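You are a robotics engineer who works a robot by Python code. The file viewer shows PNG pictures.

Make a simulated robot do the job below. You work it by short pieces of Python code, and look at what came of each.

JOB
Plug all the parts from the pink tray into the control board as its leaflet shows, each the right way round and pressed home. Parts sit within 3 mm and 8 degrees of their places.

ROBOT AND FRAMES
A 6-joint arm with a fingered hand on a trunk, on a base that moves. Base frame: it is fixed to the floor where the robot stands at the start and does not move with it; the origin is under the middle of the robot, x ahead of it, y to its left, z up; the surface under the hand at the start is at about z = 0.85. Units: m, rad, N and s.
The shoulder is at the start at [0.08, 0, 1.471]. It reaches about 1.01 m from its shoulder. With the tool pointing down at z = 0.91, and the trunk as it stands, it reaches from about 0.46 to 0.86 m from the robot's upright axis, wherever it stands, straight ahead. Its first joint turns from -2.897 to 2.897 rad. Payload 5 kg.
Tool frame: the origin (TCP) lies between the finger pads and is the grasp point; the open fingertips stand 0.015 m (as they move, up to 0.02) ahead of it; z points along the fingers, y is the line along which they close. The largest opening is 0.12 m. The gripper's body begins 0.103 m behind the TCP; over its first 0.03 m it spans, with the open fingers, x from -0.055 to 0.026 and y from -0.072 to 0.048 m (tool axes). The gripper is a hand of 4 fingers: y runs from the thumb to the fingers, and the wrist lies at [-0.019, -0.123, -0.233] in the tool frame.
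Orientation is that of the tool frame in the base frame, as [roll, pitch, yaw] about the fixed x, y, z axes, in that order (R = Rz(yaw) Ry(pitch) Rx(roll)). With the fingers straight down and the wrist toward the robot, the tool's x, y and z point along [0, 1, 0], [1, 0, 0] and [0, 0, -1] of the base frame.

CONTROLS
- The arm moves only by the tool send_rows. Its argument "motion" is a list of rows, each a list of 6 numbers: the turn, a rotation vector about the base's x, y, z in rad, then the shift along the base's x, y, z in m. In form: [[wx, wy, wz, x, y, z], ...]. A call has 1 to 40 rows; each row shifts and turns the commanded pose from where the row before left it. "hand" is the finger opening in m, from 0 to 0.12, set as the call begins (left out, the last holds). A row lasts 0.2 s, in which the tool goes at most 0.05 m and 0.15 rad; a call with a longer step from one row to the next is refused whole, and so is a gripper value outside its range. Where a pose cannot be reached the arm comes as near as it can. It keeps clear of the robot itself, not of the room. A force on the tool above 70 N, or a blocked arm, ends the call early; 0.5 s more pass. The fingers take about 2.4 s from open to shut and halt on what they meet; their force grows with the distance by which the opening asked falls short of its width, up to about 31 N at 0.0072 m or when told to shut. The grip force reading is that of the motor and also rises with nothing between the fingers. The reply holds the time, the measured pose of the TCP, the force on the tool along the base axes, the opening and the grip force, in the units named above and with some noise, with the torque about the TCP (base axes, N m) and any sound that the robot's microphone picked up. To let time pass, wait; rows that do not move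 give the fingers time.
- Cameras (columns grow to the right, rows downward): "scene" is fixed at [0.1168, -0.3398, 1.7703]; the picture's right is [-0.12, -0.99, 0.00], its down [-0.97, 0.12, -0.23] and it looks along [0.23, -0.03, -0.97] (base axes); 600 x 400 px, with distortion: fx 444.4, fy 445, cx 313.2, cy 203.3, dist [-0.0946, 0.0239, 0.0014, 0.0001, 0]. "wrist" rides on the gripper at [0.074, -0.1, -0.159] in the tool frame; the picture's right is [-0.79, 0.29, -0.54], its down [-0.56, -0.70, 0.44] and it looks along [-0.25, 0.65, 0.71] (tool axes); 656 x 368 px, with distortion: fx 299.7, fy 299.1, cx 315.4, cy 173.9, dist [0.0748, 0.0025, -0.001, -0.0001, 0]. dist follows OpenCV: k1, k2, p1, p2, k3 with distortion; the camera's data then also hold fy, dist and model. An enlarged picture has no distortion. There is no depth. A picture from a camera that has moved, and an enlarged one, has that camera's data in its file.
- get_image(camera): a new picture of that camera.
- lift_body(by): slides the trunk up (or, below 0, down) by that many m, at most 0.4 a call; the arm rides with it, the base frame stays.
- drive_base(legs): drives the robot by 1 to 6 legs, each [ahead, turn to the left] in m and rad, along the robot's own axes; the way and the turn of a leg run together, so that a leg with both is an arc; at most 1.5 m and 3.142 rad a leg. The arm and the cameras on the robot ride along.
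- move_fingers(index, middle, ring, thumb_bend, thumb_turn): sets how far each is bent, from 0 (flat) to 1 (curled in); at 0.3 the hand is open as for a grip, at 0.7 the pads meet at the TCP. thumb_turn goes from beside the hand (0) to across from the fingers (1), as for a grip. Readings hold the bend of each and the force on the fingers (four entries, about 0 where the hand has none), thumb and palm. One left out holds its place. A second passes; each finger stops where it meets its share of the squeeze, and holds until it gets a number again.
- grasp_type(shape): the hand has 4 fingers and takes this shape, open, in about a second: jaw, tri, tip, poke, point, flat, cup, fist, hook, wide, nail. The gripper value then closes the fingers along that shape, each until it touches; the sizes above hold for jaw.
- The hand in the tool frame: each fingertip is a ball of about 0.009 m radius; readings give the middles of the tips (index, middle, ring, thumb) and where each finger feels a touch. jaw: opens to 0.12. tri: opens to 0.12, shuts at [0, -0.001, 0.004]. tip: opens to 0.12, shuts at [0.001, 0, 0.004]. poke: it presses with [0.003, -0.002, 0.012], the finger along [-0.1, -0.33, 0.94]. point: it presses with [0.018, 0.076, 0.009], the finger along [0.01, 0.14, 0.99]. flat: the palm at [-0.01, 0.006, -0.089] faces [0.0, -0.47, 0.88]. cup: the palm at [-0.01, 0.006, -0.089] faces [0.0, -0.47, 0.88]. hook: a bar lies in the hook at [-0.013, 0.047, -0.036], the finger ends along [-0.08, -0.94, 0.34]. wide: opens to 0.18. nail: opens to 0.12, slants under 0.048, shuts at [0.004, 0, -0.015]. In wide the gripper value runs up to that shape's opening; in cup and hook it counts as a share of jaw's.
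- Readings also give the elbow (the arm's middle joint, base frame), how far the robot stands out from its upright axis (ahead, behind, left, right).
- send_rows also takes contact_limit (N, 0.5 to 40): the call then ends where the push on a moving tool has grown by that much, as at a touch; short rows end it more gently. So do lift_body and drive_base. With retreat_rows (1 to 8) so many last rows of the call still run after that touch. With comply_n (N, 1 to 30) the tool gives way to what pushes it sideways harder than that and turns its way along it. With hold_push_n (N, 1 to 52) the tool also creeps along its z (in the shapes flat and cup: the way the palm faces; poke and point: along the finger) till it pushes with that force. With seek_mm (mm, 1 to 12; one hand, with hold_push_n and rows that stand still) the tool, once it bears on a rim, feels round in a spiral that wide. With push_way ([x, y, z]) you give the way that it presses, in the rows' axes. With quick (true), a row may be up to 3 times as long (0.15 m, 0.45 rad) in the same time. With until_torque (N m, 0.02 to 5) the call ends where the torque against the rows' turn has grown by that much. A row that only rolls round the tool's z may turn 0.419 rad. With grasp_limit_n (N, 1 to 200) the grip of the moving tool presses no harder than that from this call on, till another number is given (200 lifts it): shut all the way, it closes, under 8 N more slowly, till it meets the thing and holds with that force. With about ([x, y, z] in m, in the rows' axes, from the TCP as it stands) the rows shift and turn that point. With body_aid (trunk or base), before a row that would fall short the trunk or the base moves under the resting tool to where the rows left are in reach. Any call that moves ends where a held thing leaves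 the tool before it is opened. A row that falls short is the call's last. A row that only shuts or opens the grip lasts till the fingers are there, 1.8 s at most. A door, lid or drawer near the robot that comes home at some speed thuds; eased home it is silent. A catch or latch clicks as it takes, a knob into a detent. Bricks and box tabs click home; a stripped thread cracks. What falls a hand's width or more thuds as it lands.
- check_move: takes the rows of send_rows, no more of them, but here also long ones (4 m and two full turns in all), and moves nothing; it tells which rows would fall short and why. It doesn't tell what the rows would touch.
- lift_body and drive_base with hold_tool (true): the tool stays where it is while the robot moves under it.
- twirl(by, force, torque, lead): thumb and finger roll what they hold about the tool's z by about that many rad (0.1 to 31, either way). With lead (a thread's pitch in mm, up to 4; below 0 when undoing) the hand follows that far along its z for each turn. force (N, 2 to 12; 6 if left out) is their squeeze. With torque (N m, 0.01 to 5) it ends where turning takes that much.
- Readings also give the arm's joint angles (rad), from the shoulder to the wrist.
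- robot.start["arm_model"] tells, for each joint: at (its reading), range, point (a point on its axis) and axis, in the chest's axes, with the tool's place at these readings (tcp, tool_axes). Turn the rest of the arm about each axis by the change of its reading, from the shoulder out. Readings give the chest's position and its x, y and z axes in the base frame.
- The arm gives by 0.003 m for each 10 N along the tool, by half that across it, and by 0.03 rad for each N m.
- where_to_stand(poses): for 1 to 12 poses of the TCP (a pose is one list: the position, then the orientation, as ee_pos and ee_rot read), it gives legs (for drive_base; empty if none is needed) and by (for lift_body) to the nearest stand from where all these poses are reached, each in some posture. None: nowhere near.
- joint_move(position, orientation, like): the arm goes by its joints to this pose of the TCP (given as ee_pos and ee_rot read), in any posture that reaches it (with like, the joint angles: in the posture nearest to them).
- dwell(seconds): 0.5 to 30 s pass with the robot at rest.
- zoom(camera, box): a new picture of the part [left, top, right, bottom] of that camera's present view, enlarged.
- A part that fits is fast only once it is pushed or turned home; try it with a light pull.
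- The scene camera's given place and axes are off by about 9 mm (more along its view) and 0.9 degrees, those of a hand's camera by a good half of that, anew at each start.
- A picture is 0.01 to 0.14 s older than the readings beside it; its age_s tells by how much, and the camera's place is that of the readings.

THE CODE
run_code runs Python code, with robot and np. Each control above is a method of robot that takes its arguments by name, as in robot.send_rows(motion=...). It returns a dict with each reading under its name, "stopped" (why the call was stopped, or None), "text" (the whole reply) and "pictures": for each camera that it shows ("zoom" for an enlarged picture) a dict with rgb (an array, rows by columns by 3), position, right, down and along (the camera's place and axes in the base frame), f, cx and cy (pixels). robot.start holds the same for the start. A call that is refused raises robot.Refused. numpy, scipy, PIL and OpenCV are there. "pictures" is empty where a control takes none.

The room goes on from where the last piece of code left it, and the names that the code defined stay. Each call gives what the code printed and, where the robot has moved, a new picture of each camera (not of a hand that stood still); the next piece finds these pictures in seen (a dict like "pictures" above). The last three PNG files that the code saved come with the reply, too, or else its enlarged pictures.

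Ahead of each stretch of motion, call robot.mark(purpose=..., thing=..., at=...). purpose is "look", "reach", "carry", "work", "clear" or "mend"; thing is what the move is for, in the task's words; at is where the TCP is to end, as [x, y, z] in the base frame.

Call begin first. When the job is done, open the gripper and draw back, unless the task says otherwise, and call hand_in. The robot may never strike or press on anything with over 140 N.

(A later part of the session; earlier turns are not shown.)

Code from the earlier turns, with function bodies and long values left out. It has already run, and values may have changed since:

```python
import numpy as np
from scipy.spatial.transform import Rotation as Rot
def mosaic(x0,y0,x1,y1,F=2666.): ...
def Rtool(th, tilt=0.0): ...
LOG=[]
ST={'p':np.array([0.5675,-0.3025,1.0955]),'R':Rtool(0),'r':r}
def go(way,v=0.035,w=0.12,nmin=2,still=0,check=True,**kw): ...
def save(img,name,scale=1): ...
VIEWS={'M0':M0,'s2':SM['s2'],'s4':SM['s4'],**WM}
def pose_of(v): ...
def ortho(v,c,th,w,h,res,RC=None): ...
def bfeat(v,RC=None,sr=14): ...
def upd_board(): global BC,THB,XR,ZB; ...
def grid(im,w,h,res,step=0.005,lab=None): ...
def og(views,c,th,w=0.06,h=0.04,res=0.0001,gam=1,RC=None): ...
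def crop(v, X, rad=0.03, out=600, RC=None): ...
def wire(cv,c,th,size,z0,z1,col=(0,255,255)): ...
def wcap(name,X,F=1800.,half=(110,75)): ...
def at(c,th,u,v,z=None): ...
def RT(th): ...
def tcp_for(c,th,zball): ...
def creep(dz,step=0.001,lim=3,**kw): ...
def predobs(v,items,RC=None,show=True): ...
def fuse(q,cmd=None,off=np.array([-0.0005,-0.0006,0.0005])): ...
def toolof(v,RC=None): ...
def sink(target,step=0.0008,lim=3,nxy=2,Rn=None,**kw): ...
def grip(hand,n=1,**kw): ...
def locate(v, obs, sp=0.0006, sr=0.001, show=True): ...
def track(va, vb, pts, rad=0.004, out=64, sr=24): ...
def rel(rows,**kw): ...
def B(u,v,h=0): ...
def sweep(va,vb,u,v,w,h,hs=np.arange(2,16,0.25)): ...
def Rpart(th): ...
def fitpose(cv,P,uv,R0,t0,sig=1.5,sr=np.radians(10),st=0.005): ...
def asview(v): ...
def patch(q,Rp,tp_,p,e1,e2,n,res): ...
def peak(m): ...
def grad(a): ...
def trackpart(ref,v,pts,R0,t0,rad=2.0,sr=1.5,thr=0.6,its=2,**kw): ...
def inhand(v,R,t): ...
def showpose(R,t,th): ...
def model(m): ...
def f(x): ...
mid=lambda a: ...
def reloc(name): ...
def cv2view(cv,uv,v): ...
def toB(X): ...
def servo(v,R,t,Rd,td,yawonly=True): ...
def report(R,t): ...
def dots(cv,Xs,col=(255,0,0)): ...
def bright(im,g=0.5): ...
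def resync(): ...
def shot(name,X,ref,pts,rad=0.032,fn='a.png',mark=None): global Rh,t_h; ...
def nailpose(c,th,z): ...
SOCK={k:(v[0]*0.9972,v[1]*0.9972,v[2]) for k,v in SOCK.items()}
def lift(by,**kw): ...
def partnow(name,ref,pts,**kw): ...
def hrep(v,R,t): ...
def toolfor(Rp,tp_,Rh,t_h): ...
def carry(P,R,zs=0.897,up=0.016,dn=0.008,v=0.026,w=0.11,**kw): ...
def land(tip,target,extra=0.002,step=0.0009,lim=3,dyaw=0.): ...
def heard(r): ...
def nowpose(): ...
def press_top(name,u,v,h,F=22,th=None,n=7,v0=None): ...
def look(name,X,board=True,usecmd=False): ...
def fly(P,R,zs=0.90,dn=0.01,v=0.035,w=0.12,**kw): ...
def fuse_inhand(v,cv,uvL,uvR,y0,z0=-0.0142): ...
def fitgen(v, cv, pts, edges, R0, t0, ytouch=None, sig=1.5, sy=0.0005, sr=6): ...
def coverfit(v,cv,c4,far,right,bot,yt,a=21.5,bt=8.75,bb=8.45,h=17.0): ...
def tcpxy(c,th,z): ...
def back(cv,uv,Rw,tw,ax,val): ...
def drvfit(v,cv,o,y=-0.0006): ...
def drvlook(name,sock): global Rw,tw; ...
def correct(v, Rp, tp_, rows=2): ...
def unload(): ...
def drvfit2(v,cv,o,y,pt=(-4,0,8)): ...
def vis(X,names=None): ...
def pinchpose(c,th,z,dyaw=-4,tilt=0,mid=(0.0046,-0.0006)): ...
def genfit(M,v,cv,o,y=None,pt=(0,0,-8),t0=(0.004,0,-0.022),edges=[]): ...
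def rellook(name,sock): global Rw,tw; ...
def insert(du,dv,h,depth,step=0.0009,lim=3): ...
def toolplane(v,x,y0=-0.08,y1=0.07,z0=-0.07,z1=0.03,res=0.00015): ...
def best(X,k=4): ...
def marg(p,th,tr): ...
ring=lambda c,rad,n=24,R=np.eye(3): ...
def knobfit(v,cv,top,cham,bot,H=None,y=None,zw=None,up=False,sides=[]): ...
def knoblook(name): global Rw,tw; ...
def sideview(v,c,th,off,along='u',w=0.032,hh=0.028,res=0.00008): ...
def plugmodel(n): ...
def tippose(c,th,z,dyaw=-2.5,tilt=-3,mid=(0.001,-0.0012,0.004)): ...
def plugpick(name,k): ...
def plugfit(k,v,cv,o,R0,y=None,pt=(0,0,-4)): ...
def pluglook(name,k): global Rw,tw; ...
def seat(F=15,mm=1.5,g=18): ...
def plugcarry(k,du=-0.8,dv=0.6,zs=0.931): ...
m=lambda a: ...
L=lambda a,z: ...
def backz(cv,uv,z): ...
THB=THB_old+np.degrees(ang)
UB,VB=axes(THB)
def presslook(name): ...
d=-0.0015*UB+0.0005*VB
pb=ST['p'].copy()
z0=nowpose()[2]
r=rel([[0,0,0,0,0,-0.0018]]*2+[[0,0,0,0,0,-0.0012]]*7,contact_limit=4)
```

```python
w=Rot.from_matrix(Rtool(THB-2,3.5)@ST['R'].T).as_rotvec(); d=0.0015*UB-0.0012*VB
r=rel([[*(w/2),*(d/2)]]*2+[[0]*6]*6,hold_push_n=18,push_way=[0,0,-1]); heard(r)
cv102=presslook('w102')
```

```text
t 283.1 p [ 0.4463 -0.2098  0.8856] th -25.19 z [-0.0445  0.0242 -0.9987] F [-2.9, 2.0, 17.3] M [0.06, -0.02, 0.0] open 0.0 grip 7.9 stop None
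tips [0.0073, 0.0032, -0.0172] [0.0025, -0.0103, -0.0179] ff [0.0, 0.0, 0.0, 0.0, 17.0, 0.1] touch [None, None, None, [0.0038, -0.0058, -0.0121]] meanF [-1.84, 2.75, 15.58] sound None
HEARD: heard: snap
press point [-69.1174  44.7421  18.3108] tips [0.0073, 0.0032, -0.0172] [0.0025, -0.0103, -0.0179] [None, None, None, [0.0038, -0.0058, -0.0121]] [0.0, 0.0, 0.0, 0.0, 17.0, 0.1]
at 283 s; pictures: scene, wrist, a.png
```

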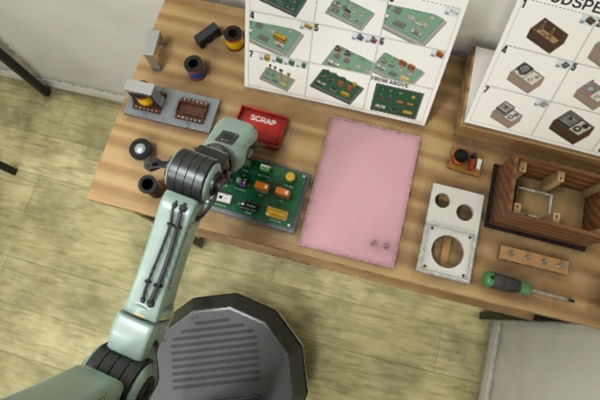

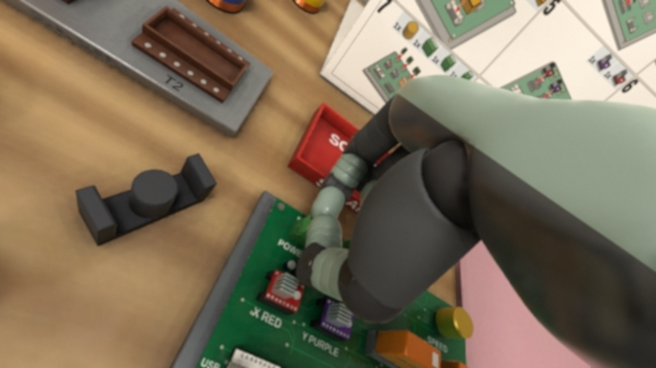

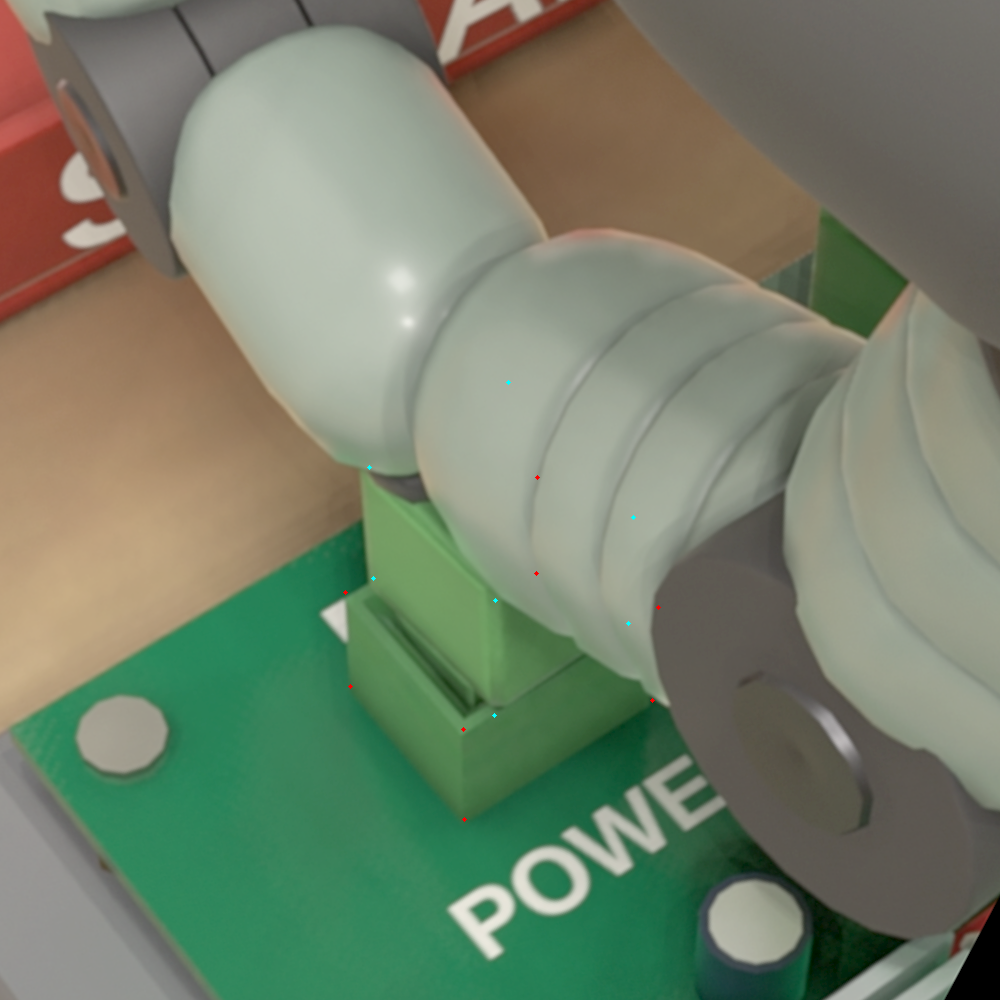

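```python
Pf=np.array([0.42,-0.09,1.04])
robot.mark(purpose='clear',thing='control board',at=list(map(float,Pf)))
pz=nowpose()[2]; r=rel([[0,0,0,0,0,0.009],[0,0,0,0,0,0.012]]); ST['p'][2]=pz+0.014
p0=ST['p'].copy(); Rf=Rtool(-15)
r=go([(p0+[0,0.003,0.06],ST['R']),(np.r_[(p0*0.6+Pf*0.4)[:2],1.02],Rf),(Pf,Rf)],v=0.022,still=2,hand=0.08,grasp_limit_n=200)
VIEWS['sF']=mosaic(190,135,320,245)
save(bright(VIEWS['sF']['rgb'],0.8),'a.png',1.4)
save(ortho('sF',B(0,0,12),THB,0.21,0.14,0.00016)[0],'b.png')
```

```text
t 284.0 p [ 0.4442 -0.2101  0.8982] th -25.20 z [-0.0548  0.0258 -0.9982] F [-0.1, -0.1, -0.6] M [0.0, 0.02, 0.0] open 0.0 grip 8.0 stop None
tips [0.0052, 0.0035, -0.0151] [0.0033, -0.0106, -0.0164] ff [0.1, 0.1, 0.1, 0.0, 0.0, 0.0] touch None meanF None sound None
t 286.9 p [ 0.4201 -0.0913  1.0362] th -14.77 z [-0.0011 -0.0018 -1.    ] F [0.4, 0.0, -0.4] M [0.0, 0.03, -0.05] open 0.079 grip 0.0 stop None
at 287 s; pictures: scene, wrist, a.png, b.png
```

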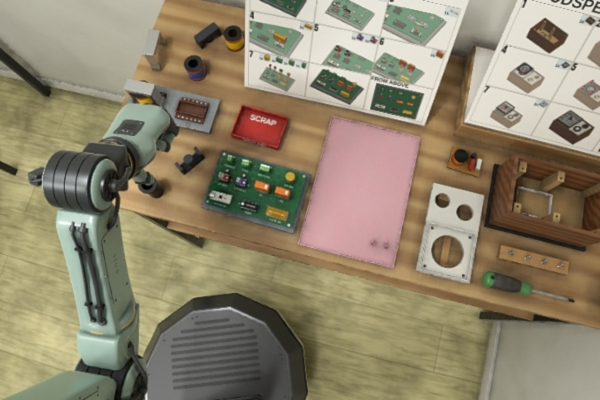

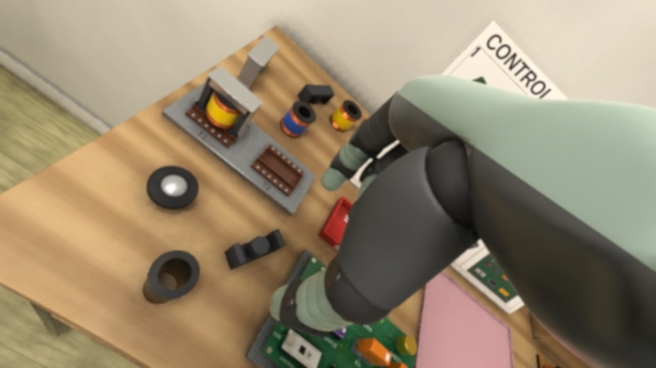

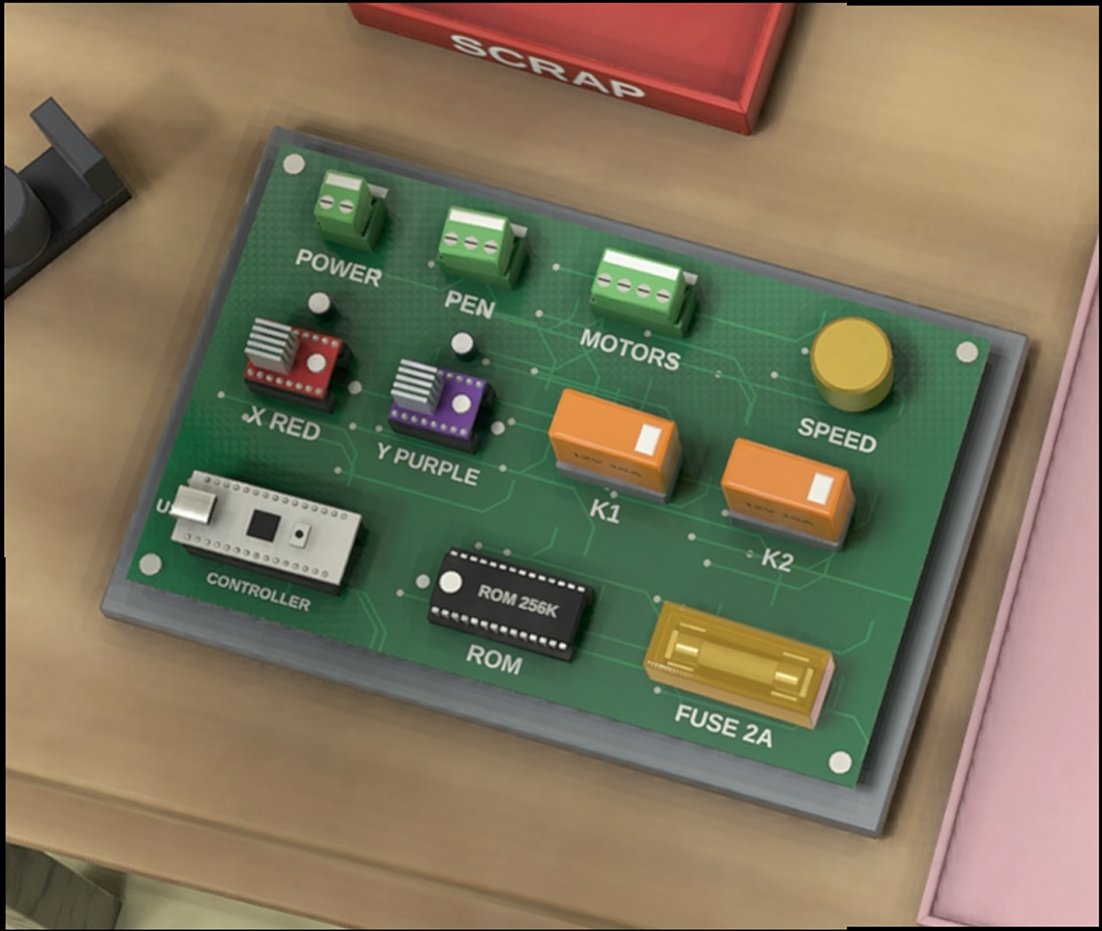

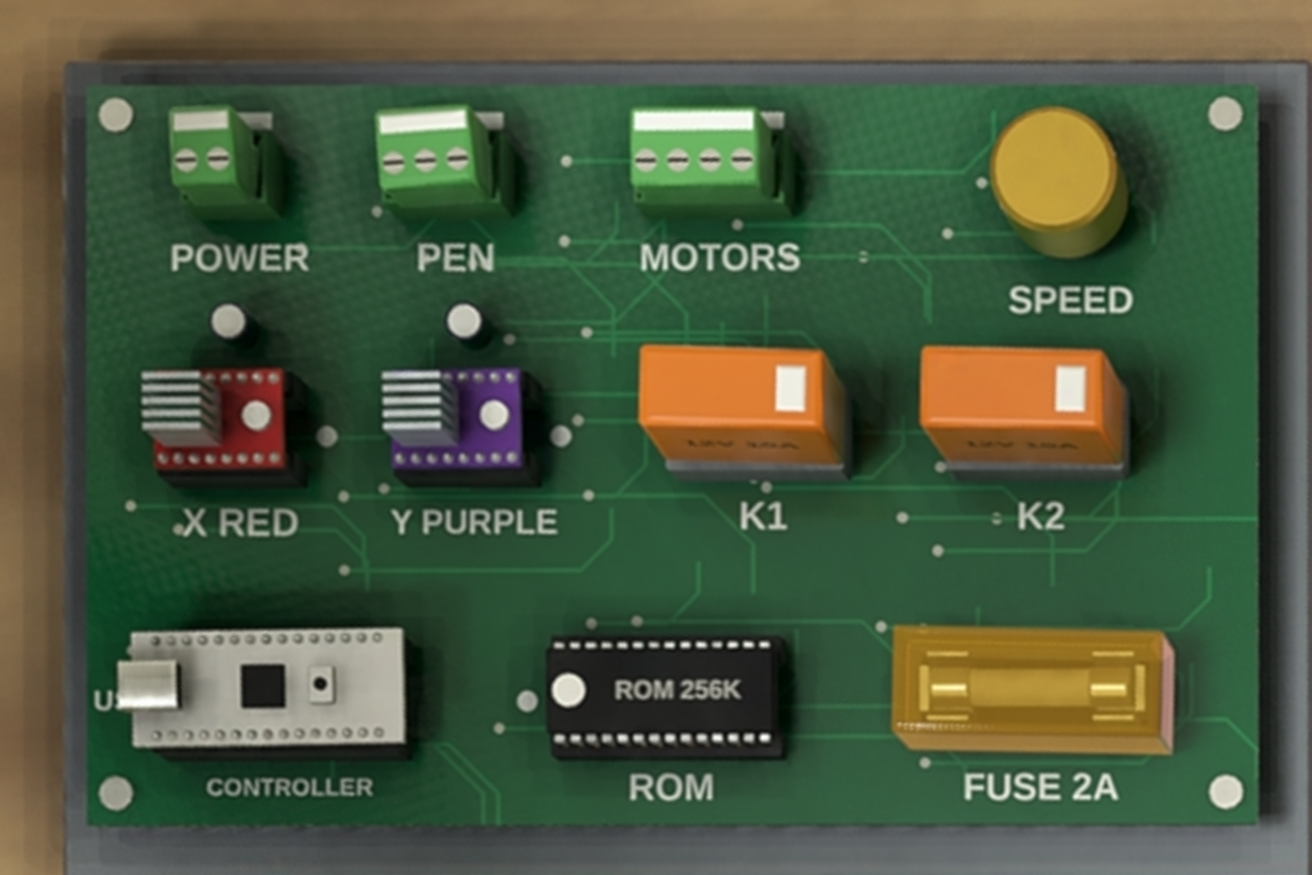

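```python
z=mosaic(360,70,440,130); save(z['rgb'],'a.png',2)
now=robot.get_image(camera='scene')['pictures']['scene']['rgb']; st=robot.start['pictures']['scene']['rgb']
save(np.vstack([st,now]),'b.png',1.5)
ims=[]
for k,h in [('p2',21),('p3',21),('p4',21),('shaft',23)]: ims.append(og(['sF'],B(SOCK[k][0],SOCK[k][1],h),THB,0.034,0.026,0.0001))
im2=[og(['sF'],B(SOCK[k][0],SOCK[k][1],h),THB,0.034,0.026,0.0001) for k,h in [('red',12),('purple',12),('K1',33),('K2',33)]]
save(np.vstack([np.hstack(ims),np.hstack(im2)]),'c.png')
```

```text
at 287 s; pictures: a.png, b.png, c.png
```

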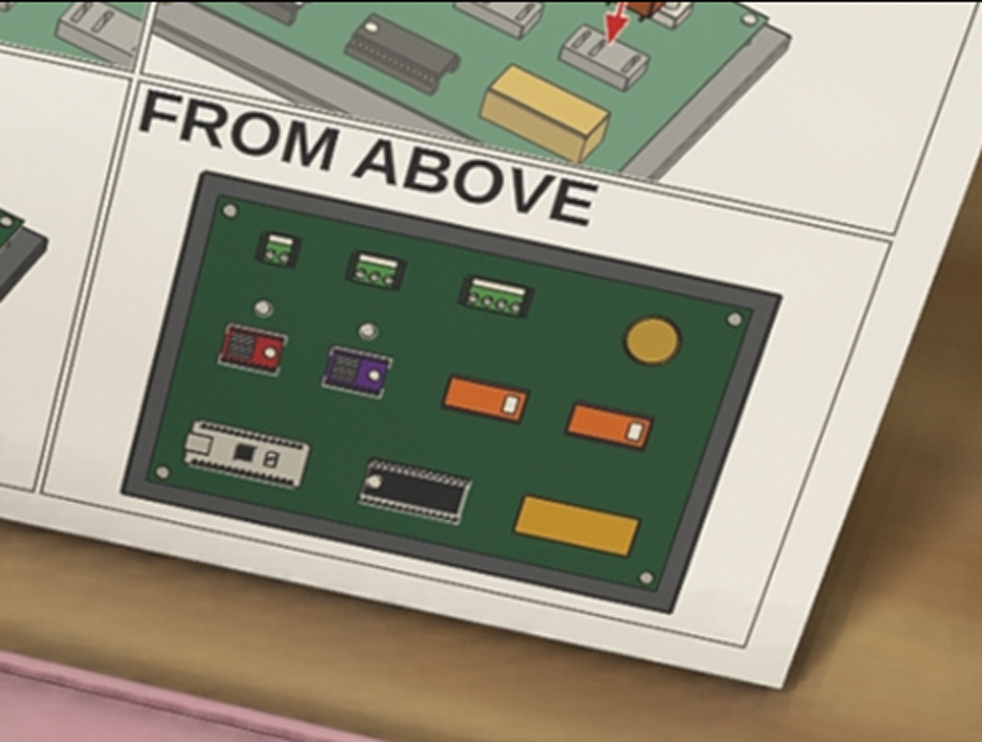

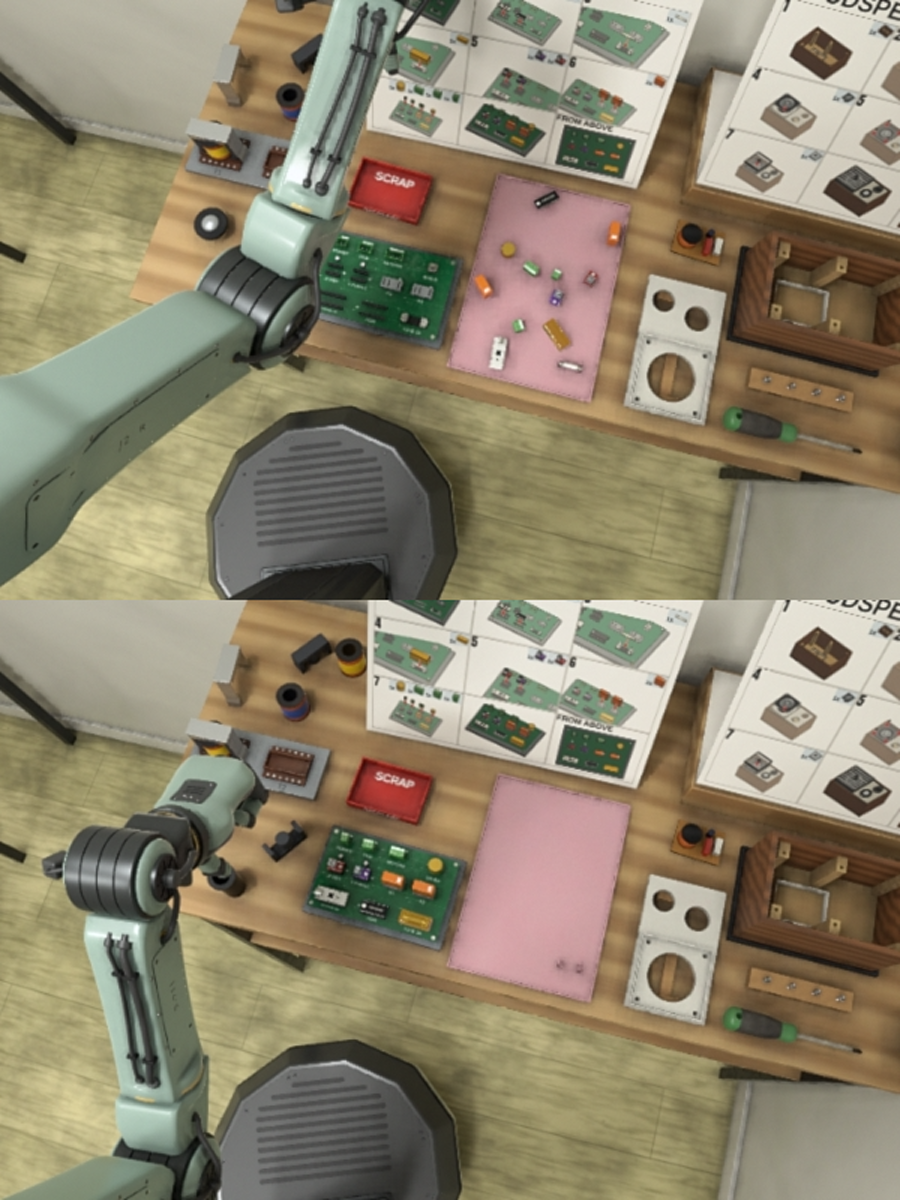

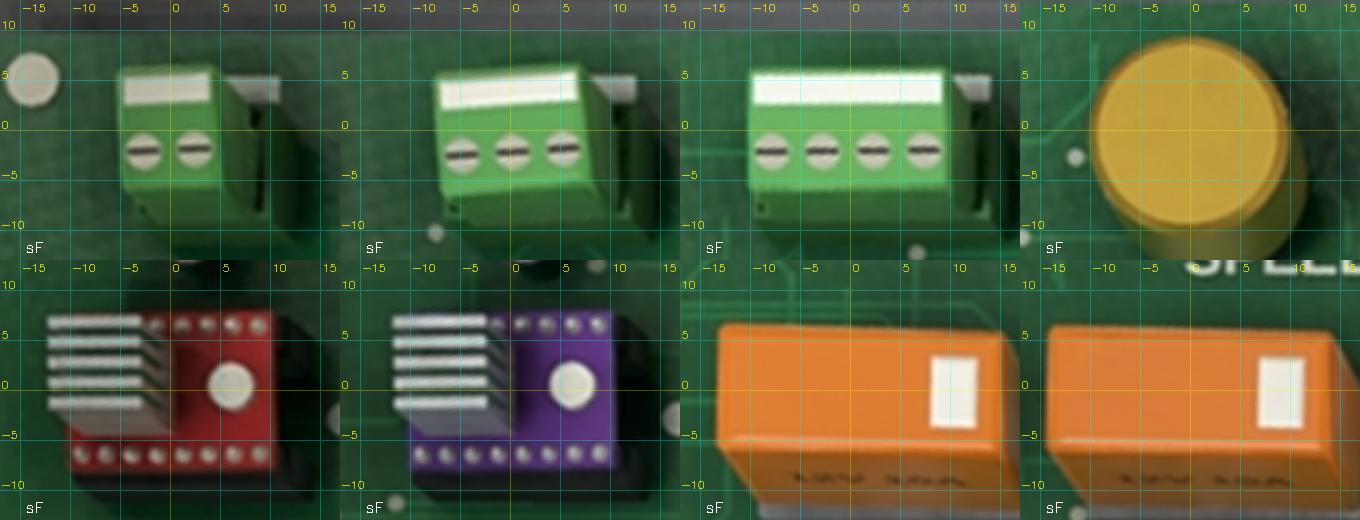

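Request:
hand_in()

```text
Handed in.
```

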